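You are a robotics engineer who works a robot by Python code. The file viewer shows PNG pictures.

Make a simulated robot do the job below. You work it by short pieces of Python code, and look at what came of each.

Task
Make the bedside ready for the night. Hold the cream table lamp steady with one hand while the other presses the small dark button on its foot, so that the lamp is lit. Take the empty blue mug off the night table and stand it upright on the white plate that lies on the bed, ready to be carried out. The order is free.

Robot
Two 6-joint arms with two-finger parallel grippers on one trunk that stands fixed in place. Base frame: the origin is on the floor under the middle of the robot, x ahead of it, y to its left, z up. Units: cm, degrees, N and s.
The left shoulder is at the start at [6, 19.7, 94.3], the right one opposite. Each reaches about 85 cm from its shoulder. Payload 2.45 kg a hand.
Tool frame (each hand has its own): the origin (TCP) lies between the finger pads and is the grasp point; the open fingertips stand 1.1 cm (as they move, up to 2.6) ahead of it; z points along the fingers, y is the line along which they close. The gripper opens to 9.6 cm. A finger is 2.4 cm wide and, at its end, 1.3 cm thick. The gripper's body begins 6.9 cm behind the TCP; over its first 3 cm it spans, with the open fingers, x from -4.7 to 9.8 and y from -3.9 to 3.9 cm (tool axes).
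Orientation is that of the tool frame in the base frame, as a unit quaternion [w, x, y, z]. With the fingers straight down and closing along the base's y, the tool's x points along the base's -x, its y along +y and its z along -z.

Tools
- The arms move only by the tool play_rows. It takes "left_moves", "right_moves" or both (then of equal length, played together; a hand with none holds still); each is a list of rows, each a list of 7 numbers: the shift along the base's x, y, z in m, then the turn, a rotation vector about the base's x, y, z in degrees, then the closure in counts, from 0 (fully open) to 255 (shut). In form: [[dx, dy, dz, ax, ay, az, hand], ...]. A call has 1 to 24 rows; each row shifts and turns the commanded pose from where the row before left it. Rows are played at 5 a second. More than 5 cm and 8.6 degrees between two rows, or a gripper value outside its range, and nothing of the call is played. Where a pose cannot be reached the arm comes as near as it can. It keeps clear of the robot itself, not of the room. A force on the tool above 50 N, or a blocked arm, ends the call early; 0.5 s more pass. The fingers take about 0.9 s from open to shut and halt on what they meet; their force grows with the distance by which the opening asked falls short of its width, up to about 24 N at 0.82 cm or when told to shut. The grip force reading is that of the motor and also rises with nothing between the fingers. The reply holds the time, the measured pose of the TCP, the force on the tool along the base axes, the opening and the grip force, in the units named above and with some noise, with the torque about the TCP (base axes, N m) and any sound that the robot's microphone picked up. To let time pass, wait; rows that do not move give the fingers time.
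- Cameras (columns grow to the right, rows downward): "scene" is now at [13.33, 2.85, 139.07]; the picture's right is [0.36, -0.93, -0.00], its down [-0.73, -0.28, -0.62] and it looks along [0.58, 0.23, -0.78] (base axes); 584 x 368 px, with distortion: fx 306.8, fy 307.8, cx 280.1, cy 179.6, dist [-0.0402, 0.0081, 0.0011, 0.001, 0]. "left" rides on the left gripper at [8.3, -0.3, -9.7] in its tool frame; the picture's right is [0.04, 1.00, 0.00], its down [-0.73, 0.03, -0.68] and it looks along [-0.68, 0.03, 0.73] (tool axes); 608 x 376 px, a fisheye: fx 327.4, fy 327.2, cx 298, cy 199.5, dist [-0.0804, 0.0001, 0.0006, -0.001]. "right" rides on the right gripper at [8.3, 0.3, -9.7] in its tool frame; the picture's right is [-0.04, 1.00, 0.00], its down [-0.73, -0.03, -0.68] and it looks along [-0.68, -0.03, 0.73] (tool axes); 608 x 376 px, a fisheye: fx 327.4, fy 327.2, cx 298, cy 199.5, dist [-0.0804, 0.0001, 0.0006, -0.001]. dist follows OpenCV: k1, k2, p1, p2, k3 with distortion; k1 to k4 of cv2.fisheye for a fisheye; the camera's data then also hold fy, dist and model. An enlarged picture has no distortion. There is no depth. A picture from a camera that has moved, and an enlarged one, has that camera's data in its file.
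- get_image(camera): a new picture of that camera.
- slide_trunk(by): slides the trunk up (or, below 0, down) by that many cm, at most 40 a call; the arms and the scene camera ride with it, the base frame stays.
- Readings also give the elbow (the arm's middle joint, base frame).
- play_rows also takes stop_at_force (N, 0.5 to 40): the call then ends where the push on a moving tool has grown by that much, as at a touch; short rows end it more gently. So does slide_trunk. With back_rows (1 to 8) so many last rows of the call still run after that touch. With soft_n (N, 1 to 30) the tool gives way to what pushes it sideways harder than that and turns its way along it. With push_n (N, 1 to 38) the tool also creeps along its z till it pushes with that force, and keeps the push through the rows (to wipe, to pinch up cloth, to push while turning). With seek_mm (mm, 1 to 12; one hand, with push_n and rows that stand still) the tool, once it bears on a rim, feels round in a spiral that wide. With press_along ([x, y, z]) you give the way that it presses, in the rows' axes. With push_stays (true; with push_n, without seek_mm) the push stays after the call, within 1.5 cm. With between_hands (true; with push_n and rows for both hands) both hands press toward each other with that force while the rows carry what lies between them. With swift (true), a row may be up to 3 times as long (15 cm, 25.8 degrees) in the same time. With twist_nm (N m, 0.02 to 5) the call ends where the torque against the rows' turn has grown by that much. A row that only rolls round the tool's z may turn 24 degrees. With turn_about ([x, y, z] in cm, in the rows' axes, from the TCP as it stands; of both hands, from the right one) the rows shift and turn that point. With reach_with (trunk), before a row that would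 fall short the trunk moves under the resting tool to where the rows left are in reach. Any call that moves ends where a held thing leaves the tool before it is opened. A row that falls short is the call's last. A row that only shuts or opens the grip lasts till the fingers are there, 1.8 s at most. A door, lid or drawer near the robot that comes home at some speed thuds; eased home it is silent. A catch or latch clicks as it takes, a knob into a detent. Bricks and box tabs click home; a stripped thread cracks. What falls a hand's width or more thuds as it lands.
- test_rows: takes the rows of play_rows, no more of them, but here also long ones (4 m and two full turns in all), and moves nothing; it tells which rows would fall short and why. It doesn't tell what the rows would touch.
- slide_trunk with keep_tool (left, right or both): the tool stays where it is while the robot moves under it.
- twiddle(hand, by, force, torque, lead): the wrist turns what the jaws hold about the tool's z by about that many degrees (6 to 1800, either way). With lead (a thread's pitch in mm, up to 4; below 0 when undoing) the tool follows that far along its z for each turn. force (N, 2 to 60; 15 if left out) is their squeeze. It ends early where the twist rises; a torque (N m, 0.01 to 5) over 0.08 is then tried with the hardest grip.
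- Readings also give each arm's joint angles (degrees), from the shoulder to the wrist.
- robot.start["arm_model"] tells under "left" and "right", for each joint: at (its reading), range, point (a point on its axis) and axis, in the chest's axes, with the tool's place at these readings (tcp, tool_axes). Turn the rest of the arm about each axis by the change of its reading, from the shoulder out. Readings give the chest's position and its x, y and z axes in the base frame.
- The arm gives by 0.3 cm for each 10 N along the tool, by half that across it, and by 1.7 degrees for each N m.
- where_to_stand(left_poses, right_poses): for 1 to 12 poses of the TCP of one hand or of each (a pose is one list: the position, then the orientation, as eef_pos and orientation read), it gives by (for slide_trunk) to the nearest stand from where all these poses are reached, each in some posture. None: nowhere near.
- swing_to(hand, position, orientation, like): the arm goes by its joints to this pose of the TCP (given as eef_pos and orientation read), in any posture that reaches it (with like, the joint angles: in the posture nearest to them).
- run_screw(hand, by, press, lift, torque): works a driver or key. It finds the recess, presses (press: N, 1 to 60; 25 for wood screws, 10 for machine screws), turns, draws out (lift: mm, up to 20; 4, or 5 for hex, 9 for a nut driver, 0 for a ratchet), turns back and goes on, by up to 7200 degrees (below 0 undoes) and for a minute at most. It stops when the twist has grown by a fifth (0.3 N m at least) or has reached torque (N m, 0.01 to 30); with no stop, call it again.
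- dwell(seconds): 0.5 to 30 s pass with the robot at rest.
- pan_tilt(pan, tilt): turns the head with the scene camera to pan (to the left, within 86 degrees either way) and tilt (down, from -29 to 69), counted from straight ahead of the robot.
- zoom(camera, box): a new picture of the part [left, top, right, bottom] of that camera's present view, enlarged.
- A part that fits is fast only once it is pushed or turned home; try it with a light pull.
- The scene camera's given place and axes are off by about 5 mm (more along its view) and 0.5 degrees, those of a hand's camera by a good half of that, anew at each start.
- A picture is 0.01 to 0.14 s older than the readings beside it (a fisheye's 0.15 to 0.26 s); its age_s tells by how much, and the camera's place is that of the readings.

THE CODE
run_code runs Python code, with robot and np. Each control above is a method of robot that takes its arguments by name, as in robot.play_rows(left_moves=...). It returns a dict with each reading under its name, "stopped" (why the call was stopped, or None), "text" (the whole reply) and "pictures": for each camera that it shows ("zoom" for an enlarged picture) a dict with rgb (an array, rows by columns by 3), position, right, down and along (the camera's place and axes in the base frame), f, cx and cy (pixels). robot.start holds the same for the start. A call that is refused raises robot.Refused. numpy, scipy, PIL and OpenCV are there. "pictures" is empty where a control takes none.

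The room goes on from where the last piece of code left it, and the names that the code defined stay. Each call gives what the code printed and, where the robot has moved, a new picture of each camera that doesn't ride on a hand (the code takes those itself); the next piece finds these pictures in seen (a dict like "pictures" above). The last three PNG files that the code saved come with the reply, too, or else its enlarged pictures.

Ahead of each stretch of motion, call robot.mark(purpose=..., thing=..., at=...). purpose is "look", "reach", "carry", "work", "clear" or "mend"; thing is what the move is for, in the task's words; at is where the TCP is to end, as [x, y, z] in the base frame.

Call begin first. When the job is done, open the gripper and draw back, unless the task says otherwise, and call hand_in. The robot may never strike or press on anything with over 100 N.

Request:
begin()

```text
The code runs in /workdir/runs/start0.
clock: 0.0
left_eef_pos: [34.64, 30.93, 85.07]
left_orientation: [0.0, 0.0, 1.0, 0.0]
left_ft_force: [0.2, 0.6, -0.2]
left_ft_torque: [0.0, 0.01, 0.0]
left_width: 9.61
left_grasp_force: 0.1
left_joint angles: [11.9, 4.4, 0.0, 128.9, -27.8, 45.9, 7.5]
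left_elbow: [12.02, 32.31, 125.16]
right_eef_pos: [48.61, -2.9, 87.55]
right_orientation: [0.0, 0.0, 1.0, 0.0]
right_ft_force: [-0.3, 0.9, -0.6]
right_ft_torque: [0.01, -0.01, -0.01]
right_width: 9.61
right_grasp_force: 0.1
right_joint angles: [-26.4, 37.6, 0.0, 91.9, -20.5, 61.3, 38.1]
right_elbow: [26.68, -18.14, 120.53]
trunk travel left (down, up): [-41.8, 17.2]
chest position: [0.03, -0.01, 94.18]
chest axes: [[1.0, 0.0, -0.0005], [0.0, 1.0, 0.0], [0.0005, 0.0, 1.0]]
head pan, tilt: [21.4, 51.4]
at 0 s; pictures: scene
```

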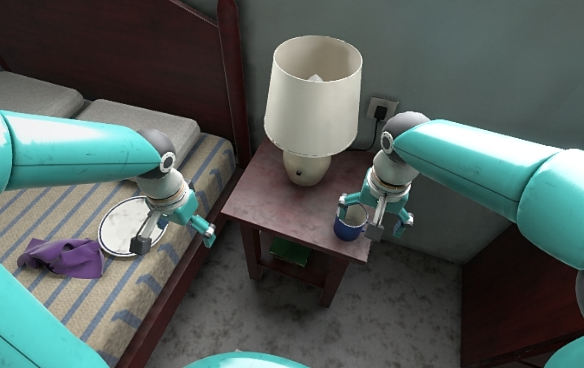

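```python
from PIL import Image
import json
def save(p,name,scale=1):
    im=Image.fromarray(np.asarray(p['rgb']).astype(np.uint8))
    if scale!=1: im=im.resize((int(im.width*scale),int(im.height*scale)),Image.LANCZOS)
    im.save(name)
print(robot.start.keys())
print(robot.start['arm_model'])
P={}
P['s0']=robot.start['pictures']['scene']
print({k:v for k,v in P['s0'].items() if k!='rgb'})
r=robot.get_image(camera='left');P['l0']=r['pictures']['left']
r=robot.get_image(camera='right');P['r0']=r['pictures']['right']
print({k:v for k,v in P['r0'].items() if k!='rgb'})
save(P['s0'],'s0.png',2);save(P['l0'],'l0.png',2);save(P['r0'],'r0.png',2)
```

```text
dict_keys(['stopped', 'text', 'clock', 'left_eef_pos', 'left_orientation', 'left_ft_force', 'left_ft_torque', 'left_width', 'left_grasp_force', 'left_joint angles', 'left_elbow', 'right_eef_pos', 'right_orientation', 'right_ft_force', 'right_ft_torque', 'right_width', 'right_grasp_force', 'right_joint angles', 'right_elbow', 'trunk travel left (down, up)', 'chest position', 'chest axes', 'head pan, tilt', 'pictures', 'arm_model'])
{'left': {'at': [11.9, 4.37, 0.0, 128.9, -27.82, 45.95, 7.51], 'range': [[-129.0, 129.0], [-84.0, 118.0], [0.0, 0.0], [2.0, 147.0], [-164.0, 164.0], [-115.0, 115.0], [-172.0, 172.0]], 'point': [[5.96, 14.29, -14.7], [5.95, 19.72, 0.15], [6.69, 23.3, 9.51], [11.89, 32.25, 30.83], [20.78, 32.75, 26.75], [34.6, 30.93, 13.27], [34.61, 30.93, 6.27]], 'axis': [[-0.0005, 0.3429, 0.9394], [-0.206, 0.9192, -0.3356], [0.0, 0.0, 0.0], [-0.206, 0.9192, -0.3356], [-0.713, 0.094, 0.6949], [0.1307, 0.9914, 0.0], [-0.0006, 0.0001, 1.0]], 'slides': [False, False, False, False, False, False, False], 'tcp': [34.62, 30.92, -8.89], 'tool_axes': [[-1.0, -0.0001, -0.0006], [-0.0001, 1.0, -0.0001], [0.0006, -0.0001, -1.0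]]}, 'right': {'at': [-26.42, 37.65, 0.0, 91.9, -20.49, 61.28, 38.06], 'range': [[-129.0, 129.0], [-84.0, 118.0], [0.0, 0.0], [2.0, 147.0], [-164.0, 164.0], [-115.0, 115.0], [-172.0, 172.0]], 'point': [[5.96, -14.3, -14.7], [5.95, -19.72, 0.15], [11.44, -19.88, 8.56], [26.77, -18.35, 26.58], [35.09, -13.41, 25.11], [48.49, -2.92, 15.8], [48.49, -2.92, 8.8]], 'axis': [[0.0005, 0.3429, -0.9394], [-0.4452, 0.8412, 0.3069], [0.0, 0.0, 0.0], [-0.4452, 0.8412, 0.3069], [0.6908, 0.5407, -0.4801], [-0.6164, 0.7874, -0.0002], [0.0005, 0.0002, -1.0]], 'slides': [False, False, False, False, False, False, False], 'tcp': [48.5, -2.92, -6.36], 'tool_axes': [[-1.0, 0.0, -0.0005], [0.0, 1.0, 0.0002], [0.0005, 0.0002, -1.0]]}}
{'position': array([ 13.33,   2.85, 139.07]), 'right': array([ 3.649e-01, -9.311e-01, -2.000e-04]), 'down': array([-0.7276, -0.285 , -0.6239]), 'along': array([ 0.5809,  0.2278, -0.7815]), 'f': 306.8, 'cx': 280.1, 'cy': 179.6, 'fy': 307.8, 'dist': array([-0.0402,  0.0081,  0.0011,  0.001 ,  0.    ]), 'model': 'radial', 'age_s': 0.08}
{'position': array([40.21, -2.61, 97.43]), 'right': array([0.0402, 0.9992, 0.0012]), 'down': array([ 0.7336, -0.0304,  0.6789]), 'along': array([ 0.6783, -0.0264, -0.7342]), 'f': 327.4, 'cx': 298.0, 'cy': 199.5, 'fy': 327.2, 'dist': array([-0.0804,  0.0001,  0.0006, -0.001 ]), 'model': 'fisheye', 'age_s': 0.178}
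at 0 s; pictures: s0.png, l0.png, r0.png
```

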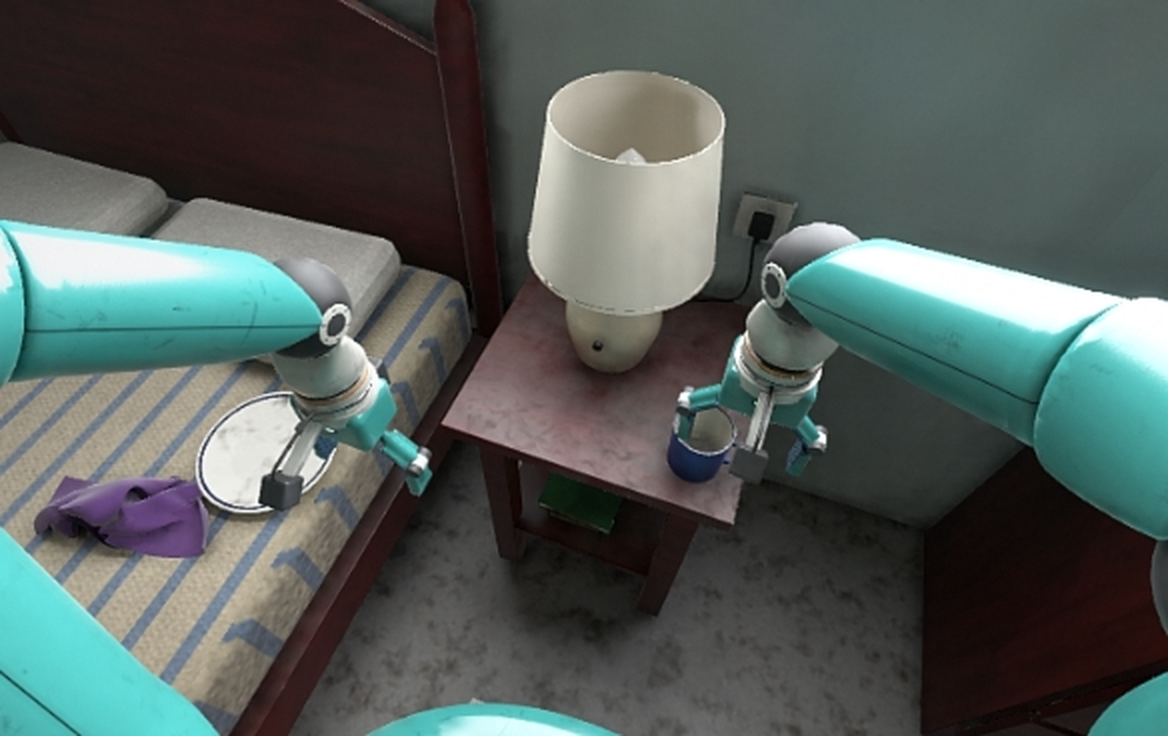

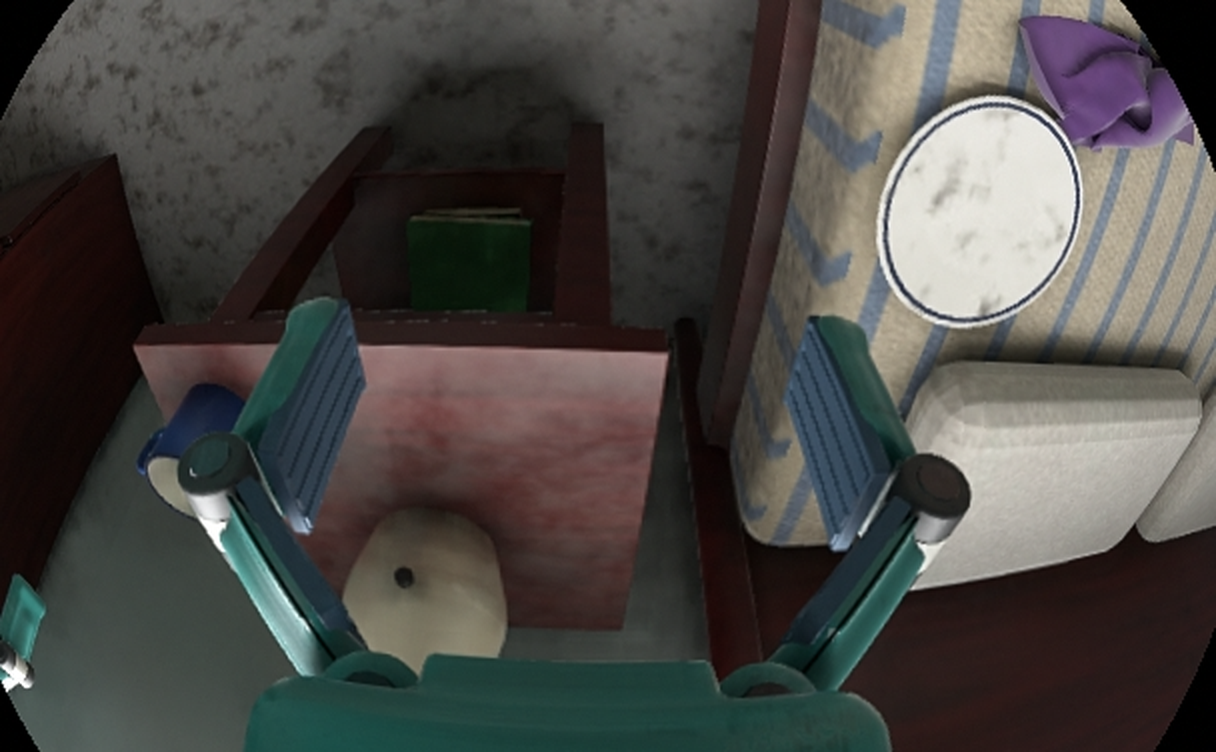

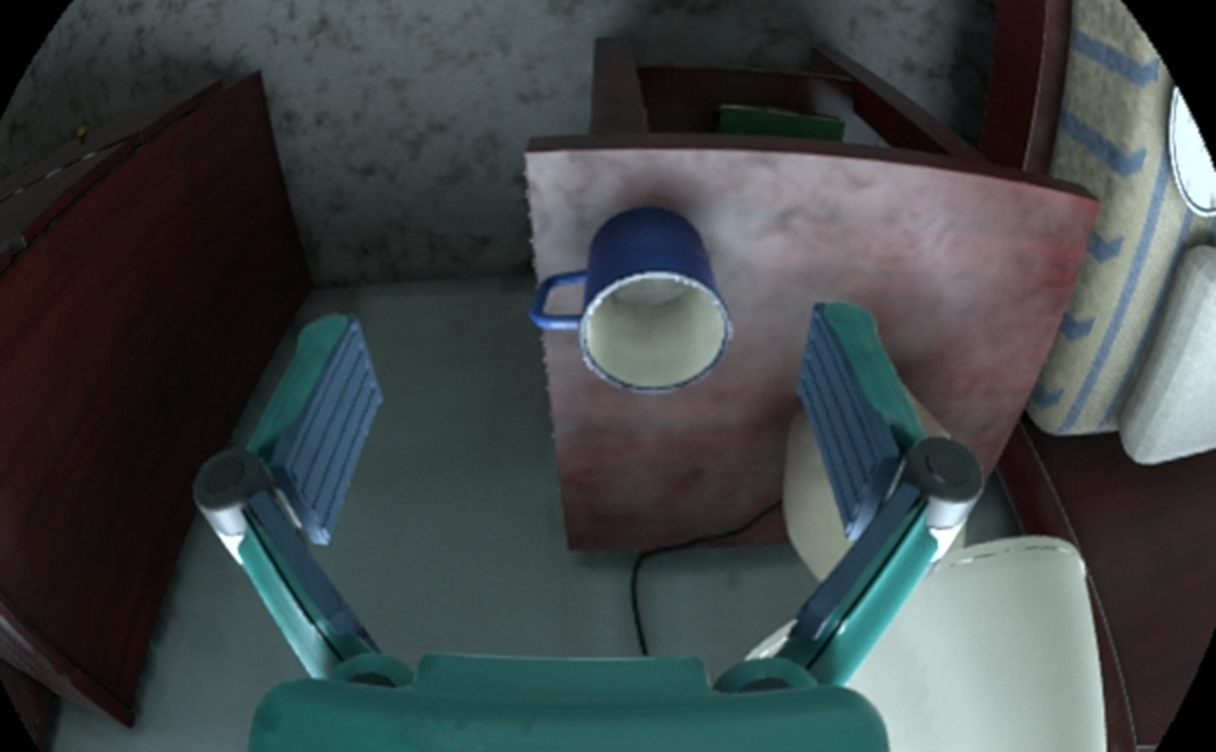

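```python
import cv2
def ray(p,u,v):
    K=np.array([[p['f'],0,p['cx']],[0,p.get('fy',p['f']),p['cy']],[0,0,1]],float)
    pt=np.array([[[u,v]]],float)
    m=p.get('model')
    if m=='fisheye':
        x,y=cv2.fisheye.undistortPoints(pt,K,np.array(p['dist'],float))[0,0]
    elif m=='radial':
        x,y=cv2.undistortPoints(pt,K,np.array(p['dist'],float))[0,0]
    else:
        x,y=(u-p['cx'])/K[0,0],(v-p['cy'])/K[1,1]
    d=np.array(p['right'])*x+np.array(p['down'])*y+np.array(p['along'])
    return np.array(p['position'],float),d/np.linalg.norm(d)
def proj(p,X):
    X=np.atleast_2d(np.array(X,float))-np.array(p['position'])
    c=np.stack([X@np.array(p['right']),X@np.array(p['down']),X@np.array(p['along'])],1)
    K=np.array([[p['f'],0,p['cx']],[0,p.get('fy',p['f']),p['cy']],[0,0,1]],float)
    m=p.get('model')
    if m=='fisheye':
        return cv2.fisheye.projectPoints(c[None],np.zeros(3),np.zeros(3),K,np.array(p['dist'],float))[0][0]
    elif m=='radial':
        return cv2.projectPoints(c,np.zeros(3),np.zeros(3),K,np.array(p['dist'],float))[0][:,0]
    return np.stack([c[:,0]/c[:,2]*K[0,0]+K[0,2],c[:,1]/c[:,2]*K[1,1]+K[1,2]],1)
def tri(*rs):
    A=np.zeros((3,3));b=np.zeros(3)
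    for o,d in rs:
        M=np.eye(3)-np.outer(d,d);A+=M;b+=M@o
    X=np.linalg.solve(A,b)
    return X,[round(float(np.linalg.norm(np.cross(X-o,d))),2) for o,d in rs]
def onz(r,z):
    o,d=r;return o+d*(z-o[2])/d[2]
def Z(cam,box,name):
    p=robot.zoom(camera=cam,box=box)['pictures']['zoom'];P[name]=p;save(p,name+'.png');
    print(name,p['rgb'].shape,{k:v for k,v in p.items() if k!='rgb'})
    return p
np.set_printoptions(precision=2,suppress=True)
Z('scene',[250,115,370,205],'zs_lamp')
Z('left',[150,225,290,345],'zl_lamp')
Z('right',[250,85,390,215],'zr_mug')
```

```text
zs_lamp (372, 584, 3) {'position': array([ 13.33,   2.85, 139.07]), 'right': array([ 0.36, -0.93, -0.  ]), 'down': array([-0.73, -0.28, -0.62]), 'along': array([ 0.58,  0.23, -0.78]), 'f': 1267.3, 'cx': 167.8, 'cy': 267.2, 'age_s': 0.08}
zl_lamp (608, 608, 3) {'position': array([26.43, 30.52, 94.72]), 'right': array([-0.04,  1.  , -0.  ]), 'down': array([0.73, 0.03, 0.68]), 'along': array([ 0.68,  0.03, -0.73]), 'f': 1158.2, 'cx': 636.3, 'cy': -54.5, 'age_s': 0.245}
zr_mug (608, 608, 3) {'position': array([40.21, -2.61, 97.43]), 'right': array([0.04, 1.  , 0.  ]), 'down': array([ 0.73, -0.03,  0.68]), 'along': array([ 0.68, -0.03, -0.73]), 'f': 1312.3, 'cx': 204.4, 'cy': 522.8, 'age_s': 0.178}
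at 0 s; pictures: zs_lamp.png, zl_lamp.png, zr_mug.png
```

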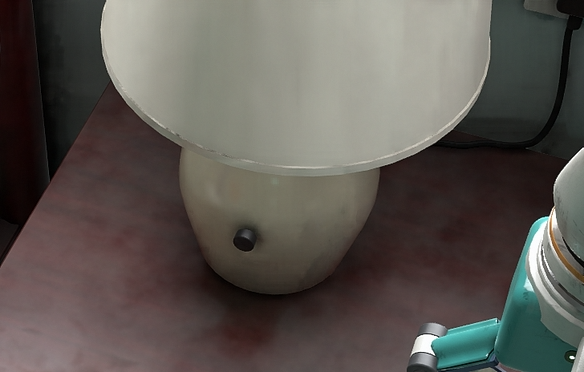

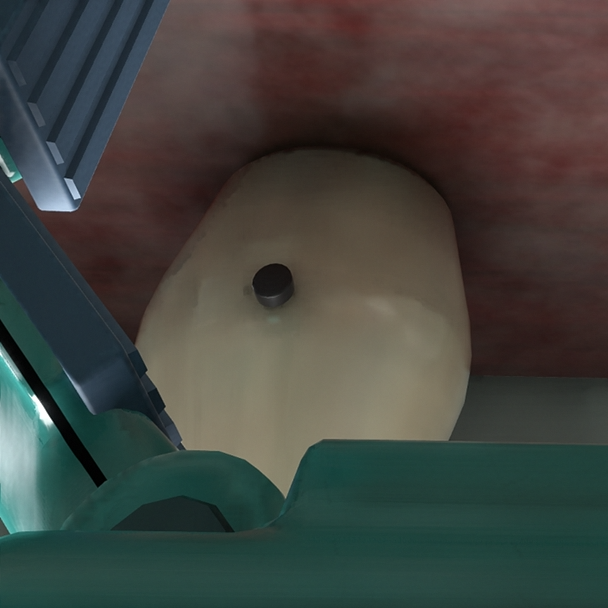

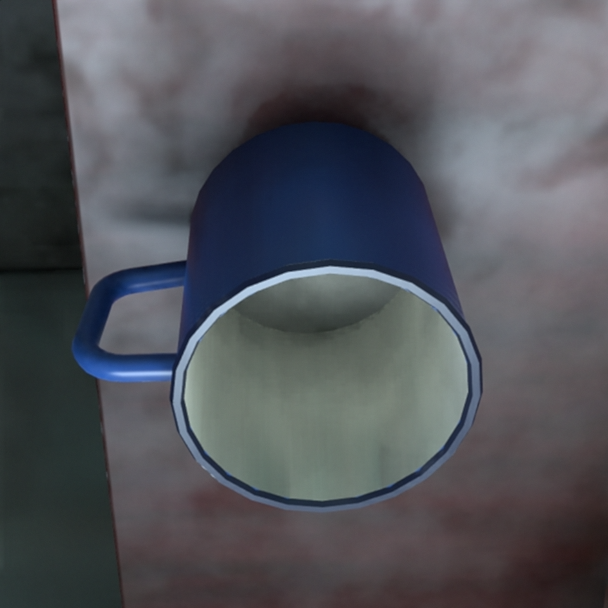

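```python
def R2(n,u,v): return ray(P[n],(u+.5)/2-.5,(v+.5)/2-.5)
print('table FL',tri(R2('s0',442,423),R2('l0',667,352),R2('r0',1099,201)))
print('table FR',tri(R2('s0',734,522),R2('l0',135,345),R2('r0',526,153)))
print('table BL',tri(R2('s0',531,276),R2('l0',623,629)))
print('button',tri(ray(P['zs_lamp'],243,243),ray(P['zl_lamp'],272,279)))
Z('scene',[315,185,395,255],'zs_mug')
Z('scene',[80,180,190,270],'zs_plate')
Z('left',[420,30,560,180],'zl_plate')
```

```text
table FL (array([53.86, 37.03, 60.62]), [0.94, 0.8, 0.49])
table FR (array([53.72, -6.9 , 60.83]), [0.57, 0.46, 0.44])
table BL (array([82.4 , 35.29, 66.34]), [0.11, 0.11])
button (array([67.49, 18.22, 70.76]), [0.56, 0.56])
zs_mug (372, 584, 3) {'position': array([ 13.33,   2.85, 139.07]), 'right': array([ 0.36, -0.93, -0.  ]), 'down': array([-0.73, -0.28, -0.62]), 'along': array([ 0.58,  0.23, -0.78]), 'f': 1626.9, 'cx': -107.0, 'cy': -28.7, 'age_s': 0.08}
zs_plate (372, 584, 3) {'position': array([ 13.33,   2.85, 139.07]), 'right': array([ 0.36, -0.93, -0.  ]), 'down': array([-0.73, -0.28, -0.62]), 'along': array([ 0.58,  0.23, -0.78]), 'f': 1248.0, 'cx': 891.5, 'cy': -1.1, 'age_s': 0.08}
zl_plate (608, 608, 3) {'position': array([26.43, 30.52, 94.72]), 'right': array([-0.04,  1.  , -0.  ]), 'down': array([0.73, 0.03, 0.68]), 'along': array([ 0.68,  0.03, -0.73]), 'f': 577.6, 'cx': -229.1, 'cy': 593.1, 'age_s': 0.245}
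at 0 s; pictures: zs_mug.png, zs_plate.png, zl_plate.png
```

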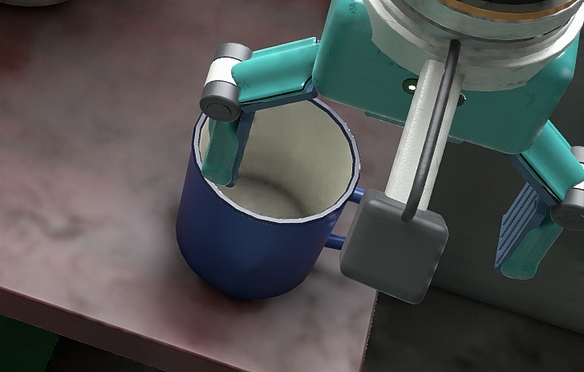

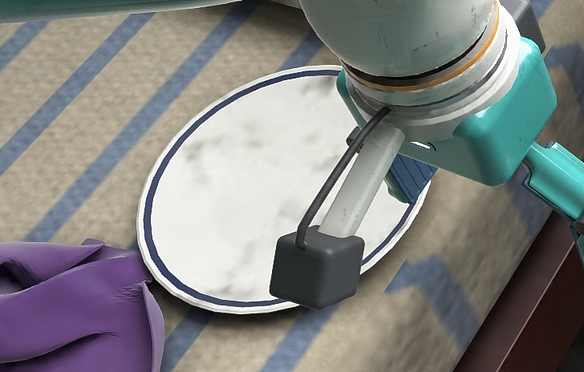

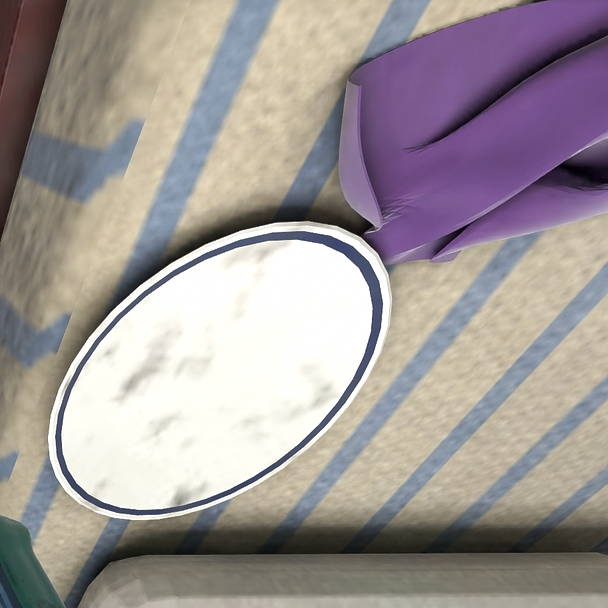

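```python
def Zq(cam,c,h,name):
    W,H=(584,368) if cam=='scene' else (608,376)
    box=[max(0,c[0]-h),max(0,c[1]-h),min(W,c[0]+h),min(H,c[1]+h)]
    p=robot.zoom(camera=cam,box=[int(b) for b in box])['pictures']['zoom'];P[name]=p;return p
def mont(names,out):
    ims=[np.asarray(P[n]['rgb']).astype(np.uint8) for n in names]
    H=max(i.shape[0] for i in ims)
    ims=[np.pad(i,((0,H-i.shape[0]),(0,0),(0,0))) for i in ims]
    print([i.shape for i in ims])
    im=np.concatenate(ims,1)
    im=(255*(im/255.)**0.7).astype(np.uint8)
    Image.fromarray(im).save(out)
Zq('scene',(221,211),30,'sFL');Zq('left',(333,176),40,'lFL');Zq('right',(549,100),30,'rFL')
Zq('scene',(367,261),30,'sFR');Zq('left',(68,172),40,'lFR');Zq('right',(263,76),40,'rFR')
mont(['sFL','sFR'],'a.png');mont(['lFL','lFR'],'b.png');mont(['rFL','rFR'],'c.png')
```

```text
[(372, 584, 3), (372, 584, 3)]
[(608, 608, 3), (608, 608, 3)]
[(608, 608, 3), (608, 608, 3)]
at 0 s; pictures: a.png, b.png, c.png
```

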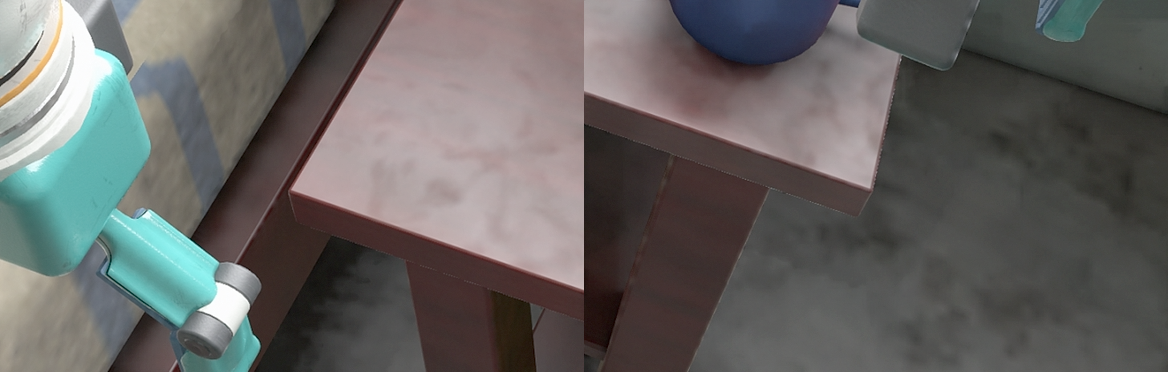

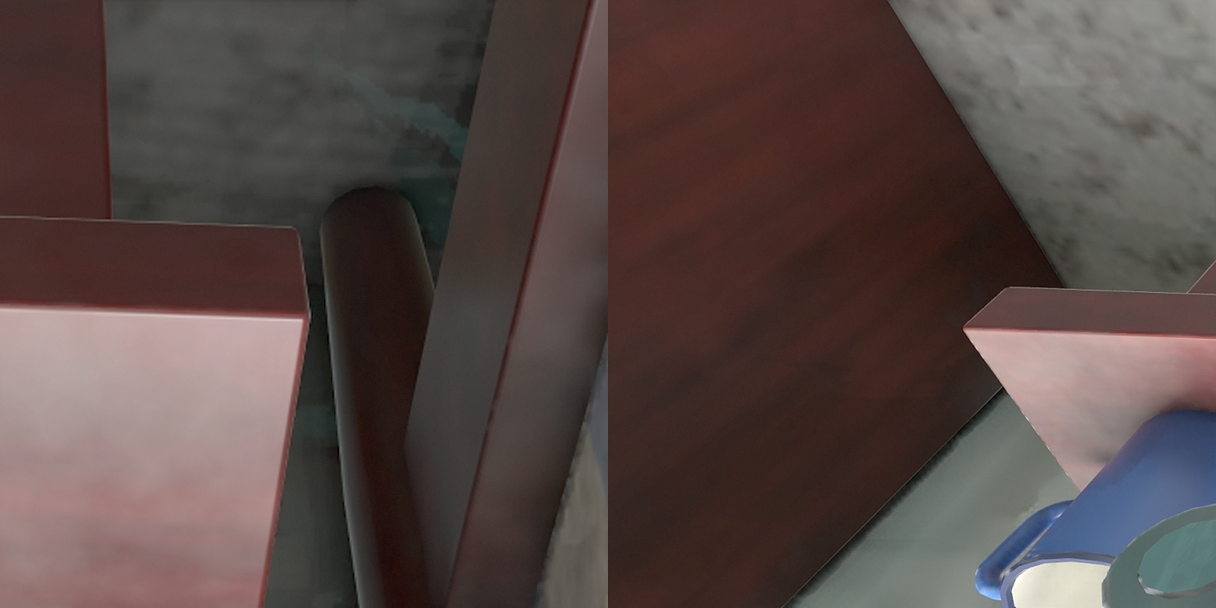

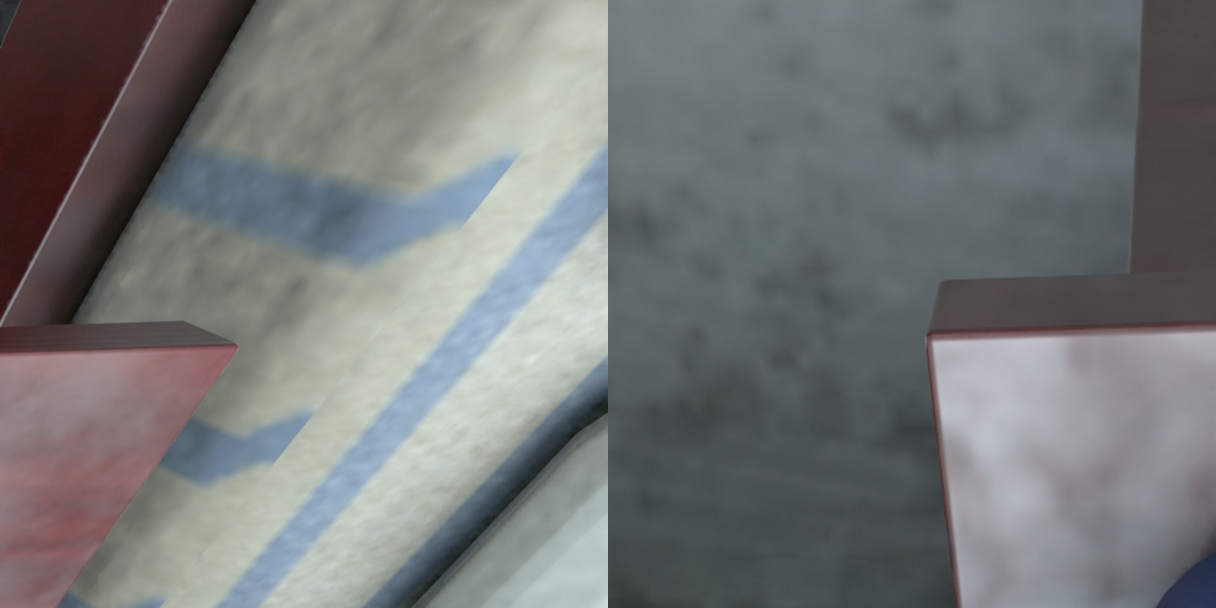

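```python
Z('scene',[225,25,400,195],'zs_lampall')
Z('right',[360,170,570,376],'zr_lamp')
Zq('scene',(299,173),20,'sB');Zq('left',(202,288),25,'lB');mont(['sB','lB'],'a.png')
```

```text
zs_lampall (372, 584, 3) {'position': array([ 13.33,   2.85, 139.07]), 'right': array([ 0.36, -0.93, -0.  ]), 'down': array([-0.73, -0.28, -0.62]), 'along': array([ 0.58,  0.23, -0.78]), 'f': 663.7, 'cx': 220.7, 'cy': 338.8, 'age_s': 0.08}
zr_lamp (608, 608, 3) {'position': array([40.21, -2.61, 97.43]), 'right': array([0.04, 1.  , 0.  ]), 'down': array([ 0.73, -0.03,  0.68]), 'along': array([ 0.68, -0.03, -0.73]), 'f': 420.3, 'cx': -81.3, 'cy': 108.2, 'age_s': 0.178}
[(608, 584, 3), (608, 608, 3)]
at 0 s; pictures: zs_lampall.png, zr_lamp.png, a.png
```

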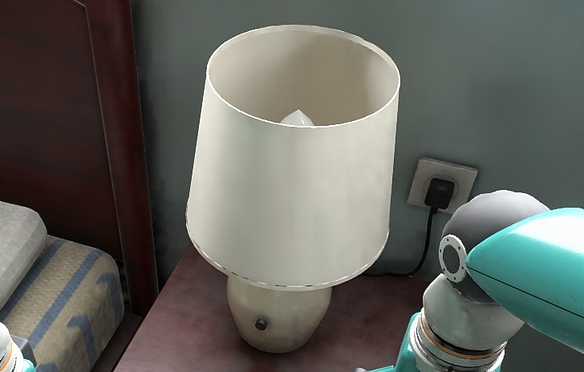

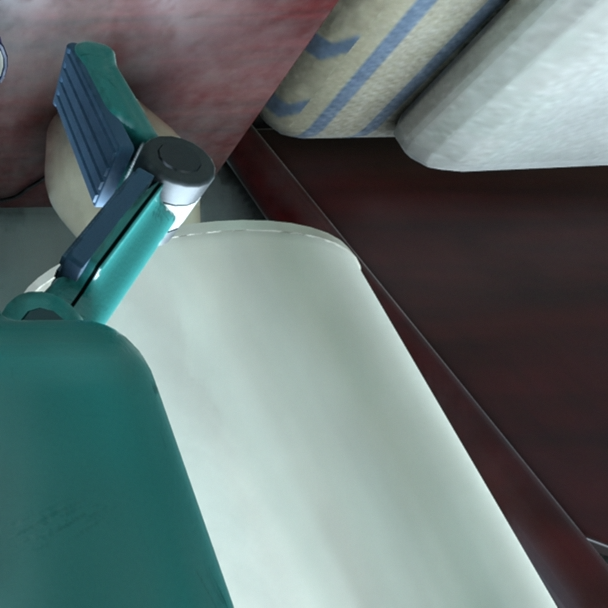

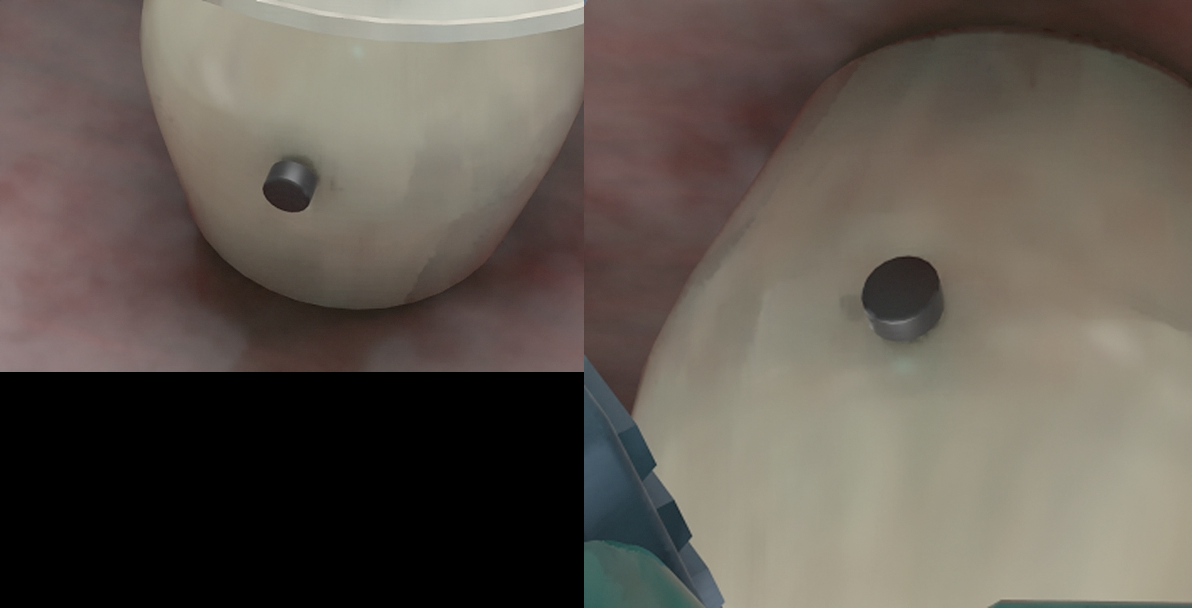

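```python
from scipy.optimize import least_squares
from scipy.spatial.transform import Rotation as Rot
camof={}
for n in P:
    pos=P[n]['position']; camof[n]='s' if pos[2]>130 else ('l' if pos[1]>10 else 'r')
def corr(p,d):
    B=np.stack([p['right'],p['down'],p['along']],1)
    B2=B@Rot.from_rotvec(np.radians(d[3:])).as_matrix()
    q=dict(p);q['position']=np.array(p['position'])+B@d[:3];q['right'],q['down'],q['along']=B2.T
    return q
_c={}
def cray(n,u,v,D):
    k=(n,u,v)
    p=P[n];B=np.stack([p['right'],p['down'],p['along']],1)
    if k not in _c: _c[k]=np.linalg.solve(B,ray(p,u,v)[1])
    d=D[camof[n]]
    dd=B@Rot.from_rotvec(np.radians(d[3:])).apply(_c[k])
    return np.array(p['position'])+B@d[:3],dd/np.linalg.norm(dd)
pts={'FLt':[('sFL',289,191),('lFL',310,317),('rFL',238,346)],
'FLb':[('sFL',296,221),('lFL',298,228),('rFL',184,321)],
'FRt':[('sFR',288,190),('lFR',355,328),('rFR',319,335)],
'FRb':[('sFR',274,216),('lFR',400,288),('rFR',333,281)],
'btn':[('sB',286,194),('lB',317,288)]}
circ={'mugrim':[('zr_mug',u,v) for u,v in [(330,262),(482,385),(330,512),(171,400),(450,305),(215,305),(205,467),(450,460)]]+[('zs_mug',u,v) for u,v in [(192,145),(280,224),(361,165),(215,196),(340,205),(345,122)]],
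'plate':[('zl_plate',u,v) for u,v in [(300,222),(391,295),(130,519),(49,430),(366,241),(70,492),(290,456),(160,271)]]+[('zs_plate',u,v) for u,v in [(137,220),(240,314),(320,65),(400,238),(165,287),(190,120)]],
'foot':[('sB',u,v) for u,v in [(210,247),(270,291),(360,309),(440,293),(480,266)]]+[('lB',u-584,v) for u,v in [(850,62),(920,38),(1000,31),(1090,42),(1180,78)]],
'shtop':[('zs_lampall',u,v) for u,v in [(207,72),(300,25),(400,78),(310,126),(240,112),(370,113),(240,35),(365,40)]],
'shbot':[('zs_lamp',u,v) for u,v in [(130,108),(200,153),(320,176),(420,152),(470,105)]]+[('zr_lamp',u,v) for u,v in [(250,220),(200,223),(320,231),(30,285),(50,270)]],
'mugbot':[('zr_mug',u,v) for u,v in [(315,121),(250,139),(380,139),(215,170),(415,172)]]+[('zs_mug',u,v) for u,v in [(250,299),(205,282),(295,288)]]}
def unpack(x):
    D={'s':x[0:6],'l':x[6:12],'r':x[12:18]}
    zt,th=x[18:20]
    X={'FLt':np.r_[x[20:22],zt],'FLb':np.r_[x[20:22],zt-th],'FRt':np.r_[x[22:24],zt],'FRb':np.r_[x[22:24],zt-th],'btn':x[24:27]}
    C={'mugrim':x[27:31],'plate':x[31:35],'foot':np.r_[x[35:37],zt,x[37]],'shtop':np.r_[x[35:37],x[38:40]],'shbot':np.r_[x[35:37],x[40:42]],'mugbot':np.r_[x[27:29],zt+.2,x[42]]}
    return D,X,C
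def res(x):
    D,X,C=unpack(x);r=[]
    r+=list(D['s']/[.4,.4,.7,.4,.4,.4])+list(D['l']/[.2,.2,.3,.25,.25,.25])+list(D['r']/[.2,.2,.3,.25,.25,.25])
    for k,ob in pts.items():
        for n,u,v in ob:
            o,d=cray(n,u,v,D);r+=list(np.cross(X[k]-o,d)/.08)
    for k,ob in circ.items():
        c=C[k]
        for n,u,v in ob:
            q=onz(cray(n,u,v,D),c[2]);r.append((np.linalg.norm(q[:2]-c[:2])-c[3])/.15)
    return np.array(r)
x0=np.r_[np.zeros(18),60.7,2.2,53.8,37,53.7,-7,67.5,18.2,70.8,59,0,69,4,42,63,55,10,73,18,5,105,10,85,12,3.8]
s=least_squares(res,x0,loss='soft_l1');D,X,C=unpack(s.x);print(s.cost,D,X,C,sep='\n');print(res(s.x))
print(np.sqrt(np.diag(np.linalg.inv(s.jac.T@s.jac))))
```

```text
15.180613927825485
{'s': array([0.37, 0.23, 0.21, 0.05, 0.62, 0.35]), 'l': array([ 0.09,  0.26, -0.07,  0.11,  0.23, -0.04]), 'r': array([-0.02, -0.16,  0.01,  0.06, -0.1 , -0.32])}
{'FLt': array([54.06, 36.85, 60.41]), 'FLb': array([54.06, 36.85, 57.59]), 'FRt': array([53.93, -7.52, 60.41]), 'FRb': array([53.93, -7.52, 57.59]), 'btn': array([69.33, 17.58, 69.4 ])}
{'mugrim': array([61.65, -0.23, 69.07,  4.18]), 'plate': array([43.7 , 64.17, 53.02, 11.19]), 'foot': array([77.98, 17.56, 60.41,  5.73]), 'shtop': array([ 77.98,  17.56, 101.81,  10.02]), 'shbot': array([77.98, 17.56, 81.94, 13.02]), 'mugbot': array([61.65, -0.23, 60.61,  3.8 ])}
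[ 0.93  0.58  0.3   0.13  1.54  0.87  0.47  1.32 -0.24  0.46  0.91 -0.15
 -0.1  -0.8   0.02  0.25 -0.39 -1.29 -0.56 -0.25 -0.4   0.17  0.04  0.14
 -0.55 -0.   -0.21  0.3  -0.38 -0.01  0.05  0.61  0.14  0.48  0.14  0.31
 -0.4  -0.29 -0.17  0.48  0.36 -0.01  0.02  0.09 -0.   -0.45 -0.29 -0.19
  0.36  0.24  0.02  0.36  0.05  0.12  0.14 -0.18  0.07 -0.04  0.17 -0.16
  0.03 -0.39  0.03  0.18 -0.24  0.2  -0.44  0.11  0.18 -0.2   0.33  0.46
 -0.63  0.27 -0.2   0.28  0.76  0.58  0.49 -0.17 -3.65 -0.07  0.08  0.04
 -0.19 -0.6  -0.29  0.49  1.32  0.64 -0.03  0.18  0.17  0.62 -0.51 -0.89
 -0.71 -0.54  0.2  -0.03  0.91 -0.37  1.02 -1.42 -0.28 -0.12  0.66 -0.41
  0.67  0.82 -1.23 -0.03 -0.2  -0.51  0.26 -0.16  0.12 -0.04 -0.16 -0.35
 -0.16  0.18  0.27  0.14]
[0.35 0.35 0.46 0.22 0.23 0.2  0.22 0.29 0.23 0.22 0.24 0.18 0.19 0.24
 0.24 0.22 0.22 0.22 0.5  0.09 0.34 0.33 0.33 0.27 0.44 0.23 0.44 0.47
 0.22 0.55 0.08 0.48 0.77 0.98 0.2  0.53 0.26 0.24 0.28 0.14 0.34 0.25
 0.24]
at 0 s; pictures: none, as the robot has not moved
```

```python
ax=C['foot'][:2]
def sil(n,u,v,D=D,ax=ax):
    o,d=cray(n,u,v,D);t=((ax-o[:2])@d[:2])/(d[:2]@d[:2]);q=o+t*d
    return round(float(np.linalg.norm(q[:2]-ax)),2),round(float(q[2]),2)
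for n,l in [('zl_lamp',[(232,178),(200,225),(165,275),(140,330),(452,215),(462,280),(470,340),(468,385),(449,438)]),('zr_lamp',[(56,112),(47,140),(45,170),(50,205),(62,226),(75,238),(200,205),(200,218),(140,105),(175,130)]),('zs_lamp',[(181,150),(179,175),(188,215),(204,260),(380,175),(376,205),(350,250)])]:
    print(n,[sil(n,*a) for a in l])
Zq('right',(440,270),60,'rV');Zq('left',(200,310),60,'lV');mont(['rV','lV'],'a.png')
```

```text
zl_lamp [(5.72, 59.68), (6.5, 62.74), (7.3, 65.74), (7.57, 68.59), (5.65, 59.69), (6.59, 63.51), (7.32, 66.75), (7.46, 69.02), (6.88, 71.53)]
zr_lamp [(3.64, 56.09), (5.8, 60.62), (7.02, 65.26), (7.51, 70.15), (6.87, 72.87), (5.94, 74.4), (6.0, 74.4), (5.45, 75.56), (5.77, 60.28), (7.53, 65.72)]
zs_lamp [(7.49, 70.43), (7.61, 67.71), (6.84, 63.0), (5.42, 57.25), (7.46, 69.88), (7.6, 66.59), (6.29, 60.66)]
[(608, 608, 3), (608, 608, 3)]
at 0 s; pictures: a.png
```

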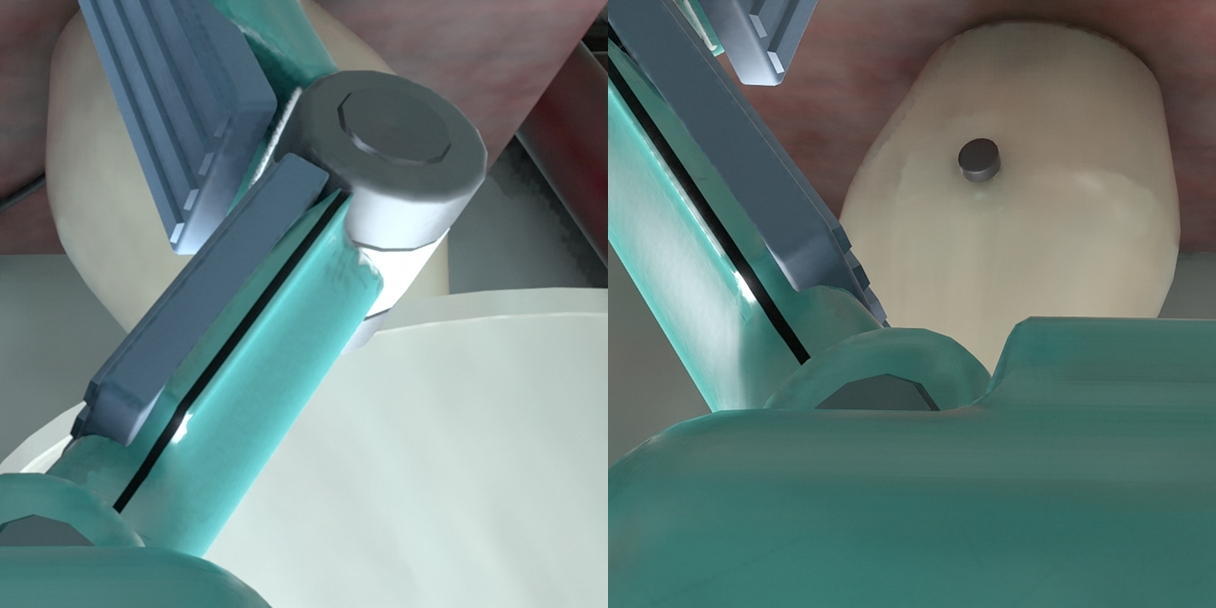

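```python
Z('scene',[115,120,235,265],'zs_lh');Z('scene',[320,105,435,250],'zs_rh')
def q2R(q): return Rot.from_quat([q[1],q[2],q[3],q[0]])
def R2q(R):
    q=R.as_quat();return [float(q[3]),float(q[0]),float(q[1]),float(q[2])]
def overlay(p,curves,name,sc=2,gam=1):
    im=cv2.resize(np.asarray(p['rgb']).astype(np.uint8),None,fx=sc,fy=sc,interpolation=cv2.INTER_CUBIC)
    im=np.ascontiguousarray((255*(im/255.)**gam).astype(np.uint8))
    for cu,col in curves:
        uv=(proj(p,cu)+.5)*sc-.5
        if len(uv)==1: cv2.circle(im,tuple(int(round(a)) for a in uv[0]),3,col,1)
        else: cv2.polylines(im,[np.round(uv).astype(np.int32)],False,col,1,cv2.LINE_AA)
    Image.fromarray(im).save(name)
th=np.linspace(0,2*np.pi,49)
def circle(c,r): return np.stack([c[0]+r*np.cos(th),c[1]+r*np.sin(th),c[2]+0*th],1)
def rect(a,b,z): return np.array([[a,b,z],[a,-b,z],[-a,-b,z],[-a,b,z],[a,b,z]])
for h,n in [('left','zs_lh'),('right','zs_rh')]:
    T=lambda x: q2R(robot.start[h+'_orientation']).apply(x)+np.array(robot.start[h+'_eef_pos'])
    overlay(corr(P[n],D['s']),[(T(rect(3,4.7,-6.9)),(255,0,0)),(T(circle([0,0,-13],4)),(255,255,0)),(T([[8.3,0,-9.7]]),(255,0,255)),(T([[0,0,-22.2]]),(255,0,255)),(T(rect(1.2,4.8,1.1)),(0,255,0))],h+'.png')
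```

```text
zs_lh (372, 584, 3) {'position': array([ 13.33,   2.85, 139.07]), 'right': array([ 0.36, -0.93, -0.  ]), 'down': array([-0.73, -0.28, -0.62]), 'along': array([ 0.58,  0.23, -0.78]), 'f': 779.2, 'cx': 562.1, 'cy': 153.2, 'age_s': 0.08}
zs_rh (372, 584, 3) {'position': array([ 13.33,   2.85, 139.07]), 'right': array([ 0.36, -0.93, -0.  ]), 'down': array([-0.73, -0.28, -0.62]), 'along': array([ 0.58,  0.23, -0.78]), 'f': 781.5, 'cx': 41.6, 'cy': 191.8, 'age_s': 0.08}
at 0 s; pictures: zs_rh.png, left.png, right.png
```

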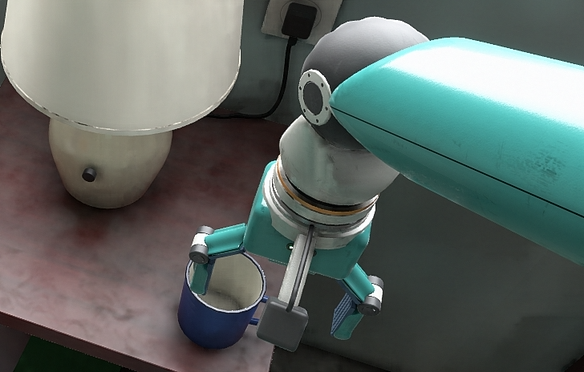

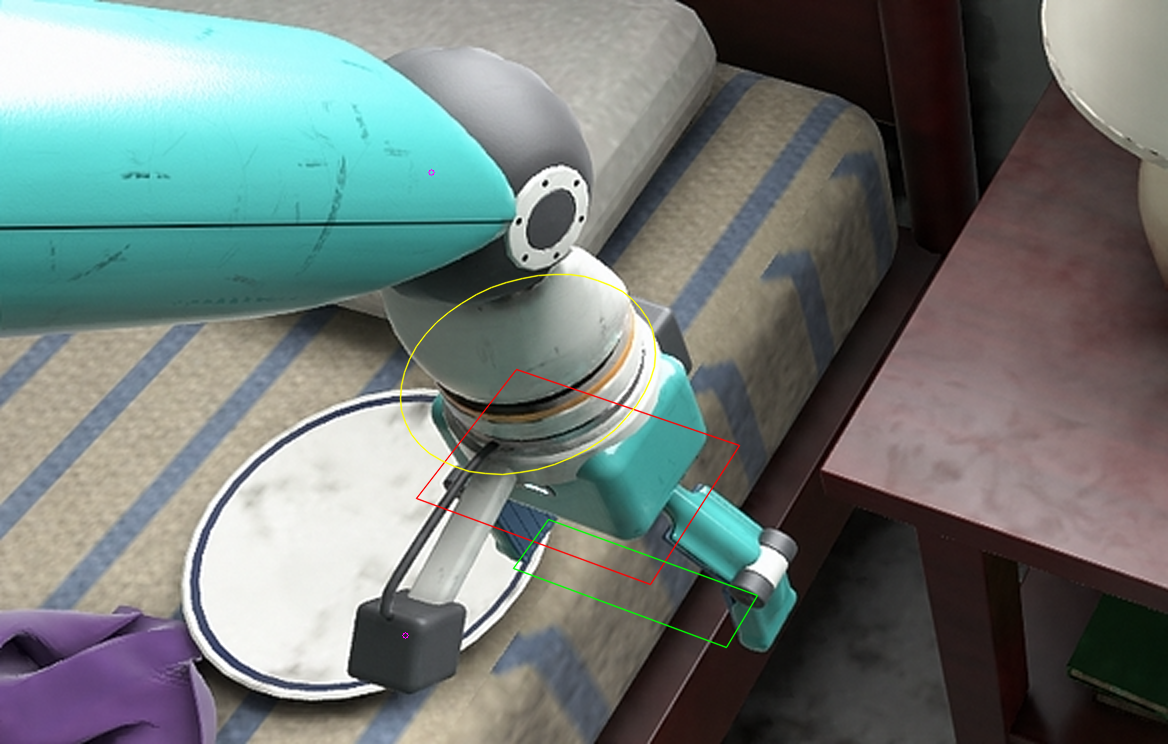

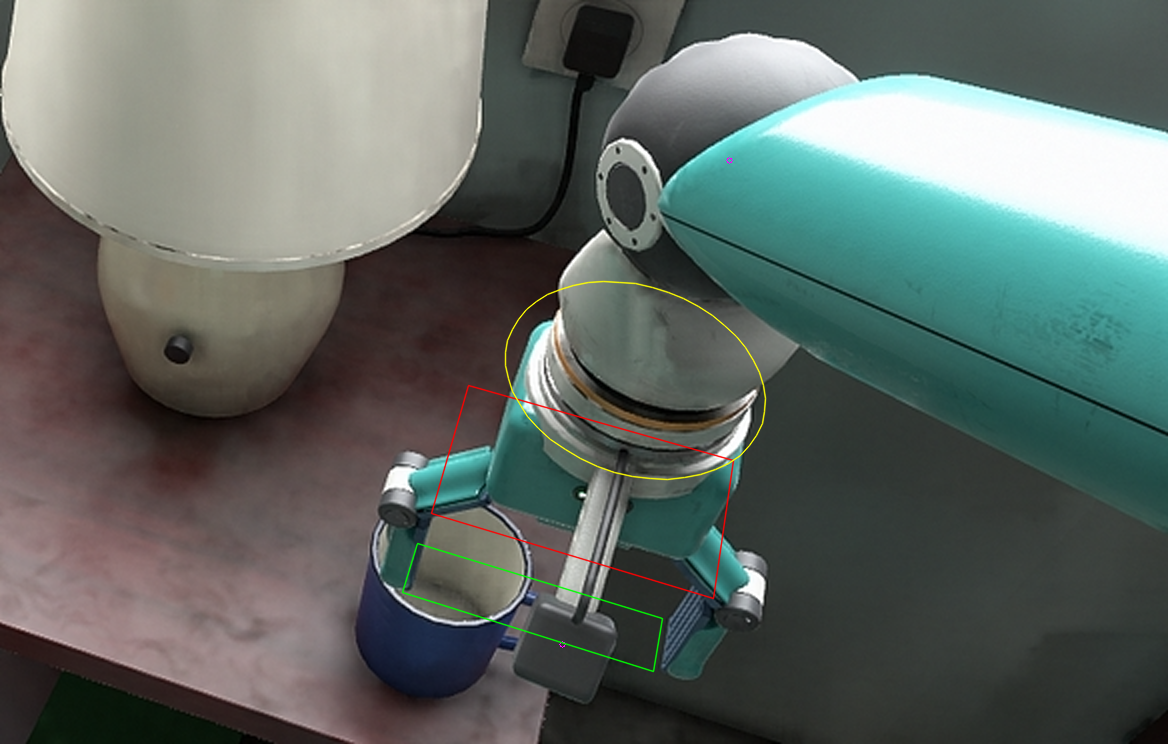

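```python
AM=robot.start['arm_model']
def fk(h,q,chest=(0.03,0,94.18)):
    m=AM[h];R=Rot.identity();t=np.zeros(3);J=[]
    for i in range(7):
        p=np.array(m['point'][i]);a=np.array(m['axis'][i]);J.append(R.apply(p)+t+chest)
        Ri=Rot.from_rotvec(a*np.radians(q[i]-m['at'][i]));t=t+R.apply(p-Ri.apply(p));R=R*Ri
    return R.apply(m['tcp'])+t+chest,R*Rot.from_matrix(np.array(m['tool_axes']).T),J
def ik(h,p,R,q0,chest=(0.03,0,94.18)):
    idx=[0,1,3,4,5,6];rg=np.array(AM[h]['range'])[idx]
    def f(x):
        q=np.zeros(7);q[idx]=x;a,b,_=fk(h,q,chest);return np.r_[a-p,(b*R.inv()).as_rotvec()*30]
    s=least_squares(f,np.clip(np.array(q0,float)[idx],rg[:,0]+.01,rg[:,1]-.01),bounds=(rg[:,0],rg[:,1]));q=np.zeros(7);q[idx]=s.x
    return q,np.linalg.norm(s.fun)
def ori(yaw,pitch,roll=0):
    # pitch: degrees below level; camera under the hand
    y,p=np.radians([yaw,pitch]);z=np.array([np.cos(y)*np.cos(p),np.sin(y)*np.cos(p),-np.sin(p)]);yy=np.array([-np.sin(y),np.cos(y),0])
    return Rot.from_matrix(np.stack([np.cross(yy,z),yy,z],1))*Rot.from_euler('z',roll,degrees=True)
cur={h:(np.array(robot.start[h+'_eef_pos']),q2R(robot.start[h+'_orientation'])) for h in ['left','right']}
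last=robot.start
def ease(n,a=0.3):
    t=np.linspace(0,1,2001);v=np.clip(np.minimum(t,1-t)/a,0,1);v=np.sin(v*np.pi/2);s=np.cumsum(v);s/=s[-1]
    return np.interp(np.arange(1,n+1)/n,t,s)
def bez(cp,s):
    cp=[np.array(c,float) for c in cp]
    while len(cp)>1: cp=[a*(1-s)+b*s for a,b in zip(cp[:-1],cp[1:])]
    return cp[0]
def path(start,p1,R1,n,via=(),rs=(0,1)):
    p0,R0=start;rv=(R1*R0.inv()).as_rotvec();cp=[p0,*via,p1]
    u=np.linspace(0,1,201);c=np.array([bez(cp,a) for a in u]);L=np.r_[0,np.cumsum(np.linalg.norm(np.diff(c,axis=0),axis=1)+1e-9)];L/=L[-1]
    return [(bez(cp,np.interp(s,L,u)),Rot.from_rotvec(rv*np.clip((s-rs[0])/(rs[1]-rs[0]),0,1))*R0) for s in ease(n)]
def rows(start,ps,g):
    g=np.broadcast_to(g,len(ps));out=[];p,R=start
    for (p1,R1),gi in zip(ps,g):
        out.append([*map(float,(p1-p)/100),*map(float,np.degrees((R1*R.inv()).as_rotvec())),int(gi)]);p,R=p1,R1
    return out
def chk(h,ps,q=None,step=3):
    q=last[h+'_joint angles'] if q is None else q
    ch=np.array(last['chest position'])
    for i,(p,R) in enumerate(ps):
        q,e=ik(h,p,R,q,ch)
        if i%step==0 or i==len(ps)-1 or e>.1:
            J=fk(h,q,ch)[2];print(i,p.round(1),q.round(0),round(e,2),'elb',J[3].round(0),'wr',J[5].round(0),'cam',(p+R.apply([9.8,0,-8.4])).round(1))
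    return q
RL=ori(-45,0);dl=RL.apply([0,0,1])
pL=np.r_[ax,76.5]-dl*19
RR=ori(0,18);pR=np.array([58,16.5,72.5])
psL=path(cur['left'],pL,RL,18);psR=path(cur['right'],pR,RR,18,via=[[49,10,78]])
q=chk('left',psL);chk('left',[(np.r_[ax,78],RL)],q)
q=chk('right',psR);chk('right',[(np.array([68,17.6,70]),RR)],q)
print(robot.test_rows(left_moves=rows(cur['left'],psL,0),right_moves=rows(cur['right'],psR,0))['text'])
```

```text
0 [34.9 30.9 85. ] [ 12.   5.   0. 129. -28.  44.   7.] 0.0 elb [ 12.  32. 125.] wr [ 35.  31. 107.] cam [25.  31.  93.2]
3 [39.1 30.9 83.8] [ 17.   6.   0. 129. -20.  30.  -9.] 0.0 elb [ 13.  33. 124.] wr [ 34.  33. 105.] cam [27.7 32.6 89.8]
6 [45.4 31.  82. ] [ 26.  14.   0. 127.  39.  15. -80.] 0.0 elb [ 16.  35. 122.] wr [ 35.  37. 101.] cam [33.1 34.6 83.9]
9 [51.7 31.  80.2] [  33.   27.    0.  120.   87.   31. -139.] 0.0 elb [ 21.  39. 118.] wr [37. 41. 94.] cam [40.2 36.2 77.7]
12 [58.1 31.  78.3] [  36.   43.    0.  104.   91.   53. -152.] 0.0 elb [ 27.  41. 110.] wr [42. 44. 85.] cam [48.7 37.  71.8]
15 [63.3 31.  76.8] [  36.   60.    0.   81.   89.   69. -153.] 0.0 elb [ 31.  42. 101.] wr [47. 46. 78.] cam [56.7 37.  67.6]
17 [64.5 31.  76.5] [  36.   64.    0.   75.   88.   73. -151.] 0.0 elb [31. 41. 99.] wr [49. 47. 77.] cam [58.6 36.9 66.7]
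0 [78.  17.6 78. ] [  18.   80.    0.   44.   94.   58. -136.] 0.0 elb [38. 30. 93.] wr [62. 33. 78.] cam [72.  23.5 68.2]
0 [48.6 -2.7 87.4] [-27.  38.   0.  93. -21.  60.  39.] 0.0 elb [ 27. -18. 121.] wr [ 48.  -3. 110.] cam [38.7 -2.7 95.7]
3 [48.9  0.3 85.2] [-31.  39.   0. 100. -32.  47.  52.] 0.0 elb [ 26. -17. 121.] wr [ 45.   0. 107.] cam [37.7  0.3 91.6]
6 [49.8  4.8 81.8] [-37.  44.   0. 107. -62.  35.  86.] 0.0 elb [ 27. -13. 120.] wr [ 40.   5. 102.] cam [37.3  4.8 85.1]
9 [51.5  9.1 78.5] [-41.  54.   0. 108. -98.  39. 125.] 0.0 elb [ 28.  -7. 117.] wr [37.  9. 95.] cam [38.6  9.1 78.3]
12 [54.2 13.1 75.3] [ -44.   67.    0.  102. -117.   53.  145.] 0.0 elb [ 29.  -2. 111.] wr [36. 13. 88.] cam [41.8 13.1 71.8]
15 [57.2 15.9 73. ] [ -43.   80.    0.   90. -126.   64.  150.] 0.0 elb [ 30.   1. 105.] wr [37. 16. 81.] cam [45.9 15.9 66.8]
17 [58.  16.5 72.5] [ -43.   82.    0.   87. -128.   66.  150.] 0.0 elb [ 31.   2. 103.] wr [37. 17. 79.] cam [47.  16.5 65.8]
0 [68.  17.6 70. ] [ -35.   94.    0.   56. -127.   53.  135.] 0.0 elb [33.  0. 95.] wr [47. 18. 77.] cam [57.  17.6 63.3]
right hand would fall short: row 9, 10, 11, 12, 13, 14, 15, 16, 17, 18 (row 9: the arm would meet the robot's body; short by 0.5 cm and 1.0 degrees; no clear posture reaches the last pose from here; it does with the tool turned by [9.0, 0.0, 29.0] degrees about the base axes; with reach_with the robot looks for a place from which the rows are in reach)
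at 0 s; pictures: scene
```

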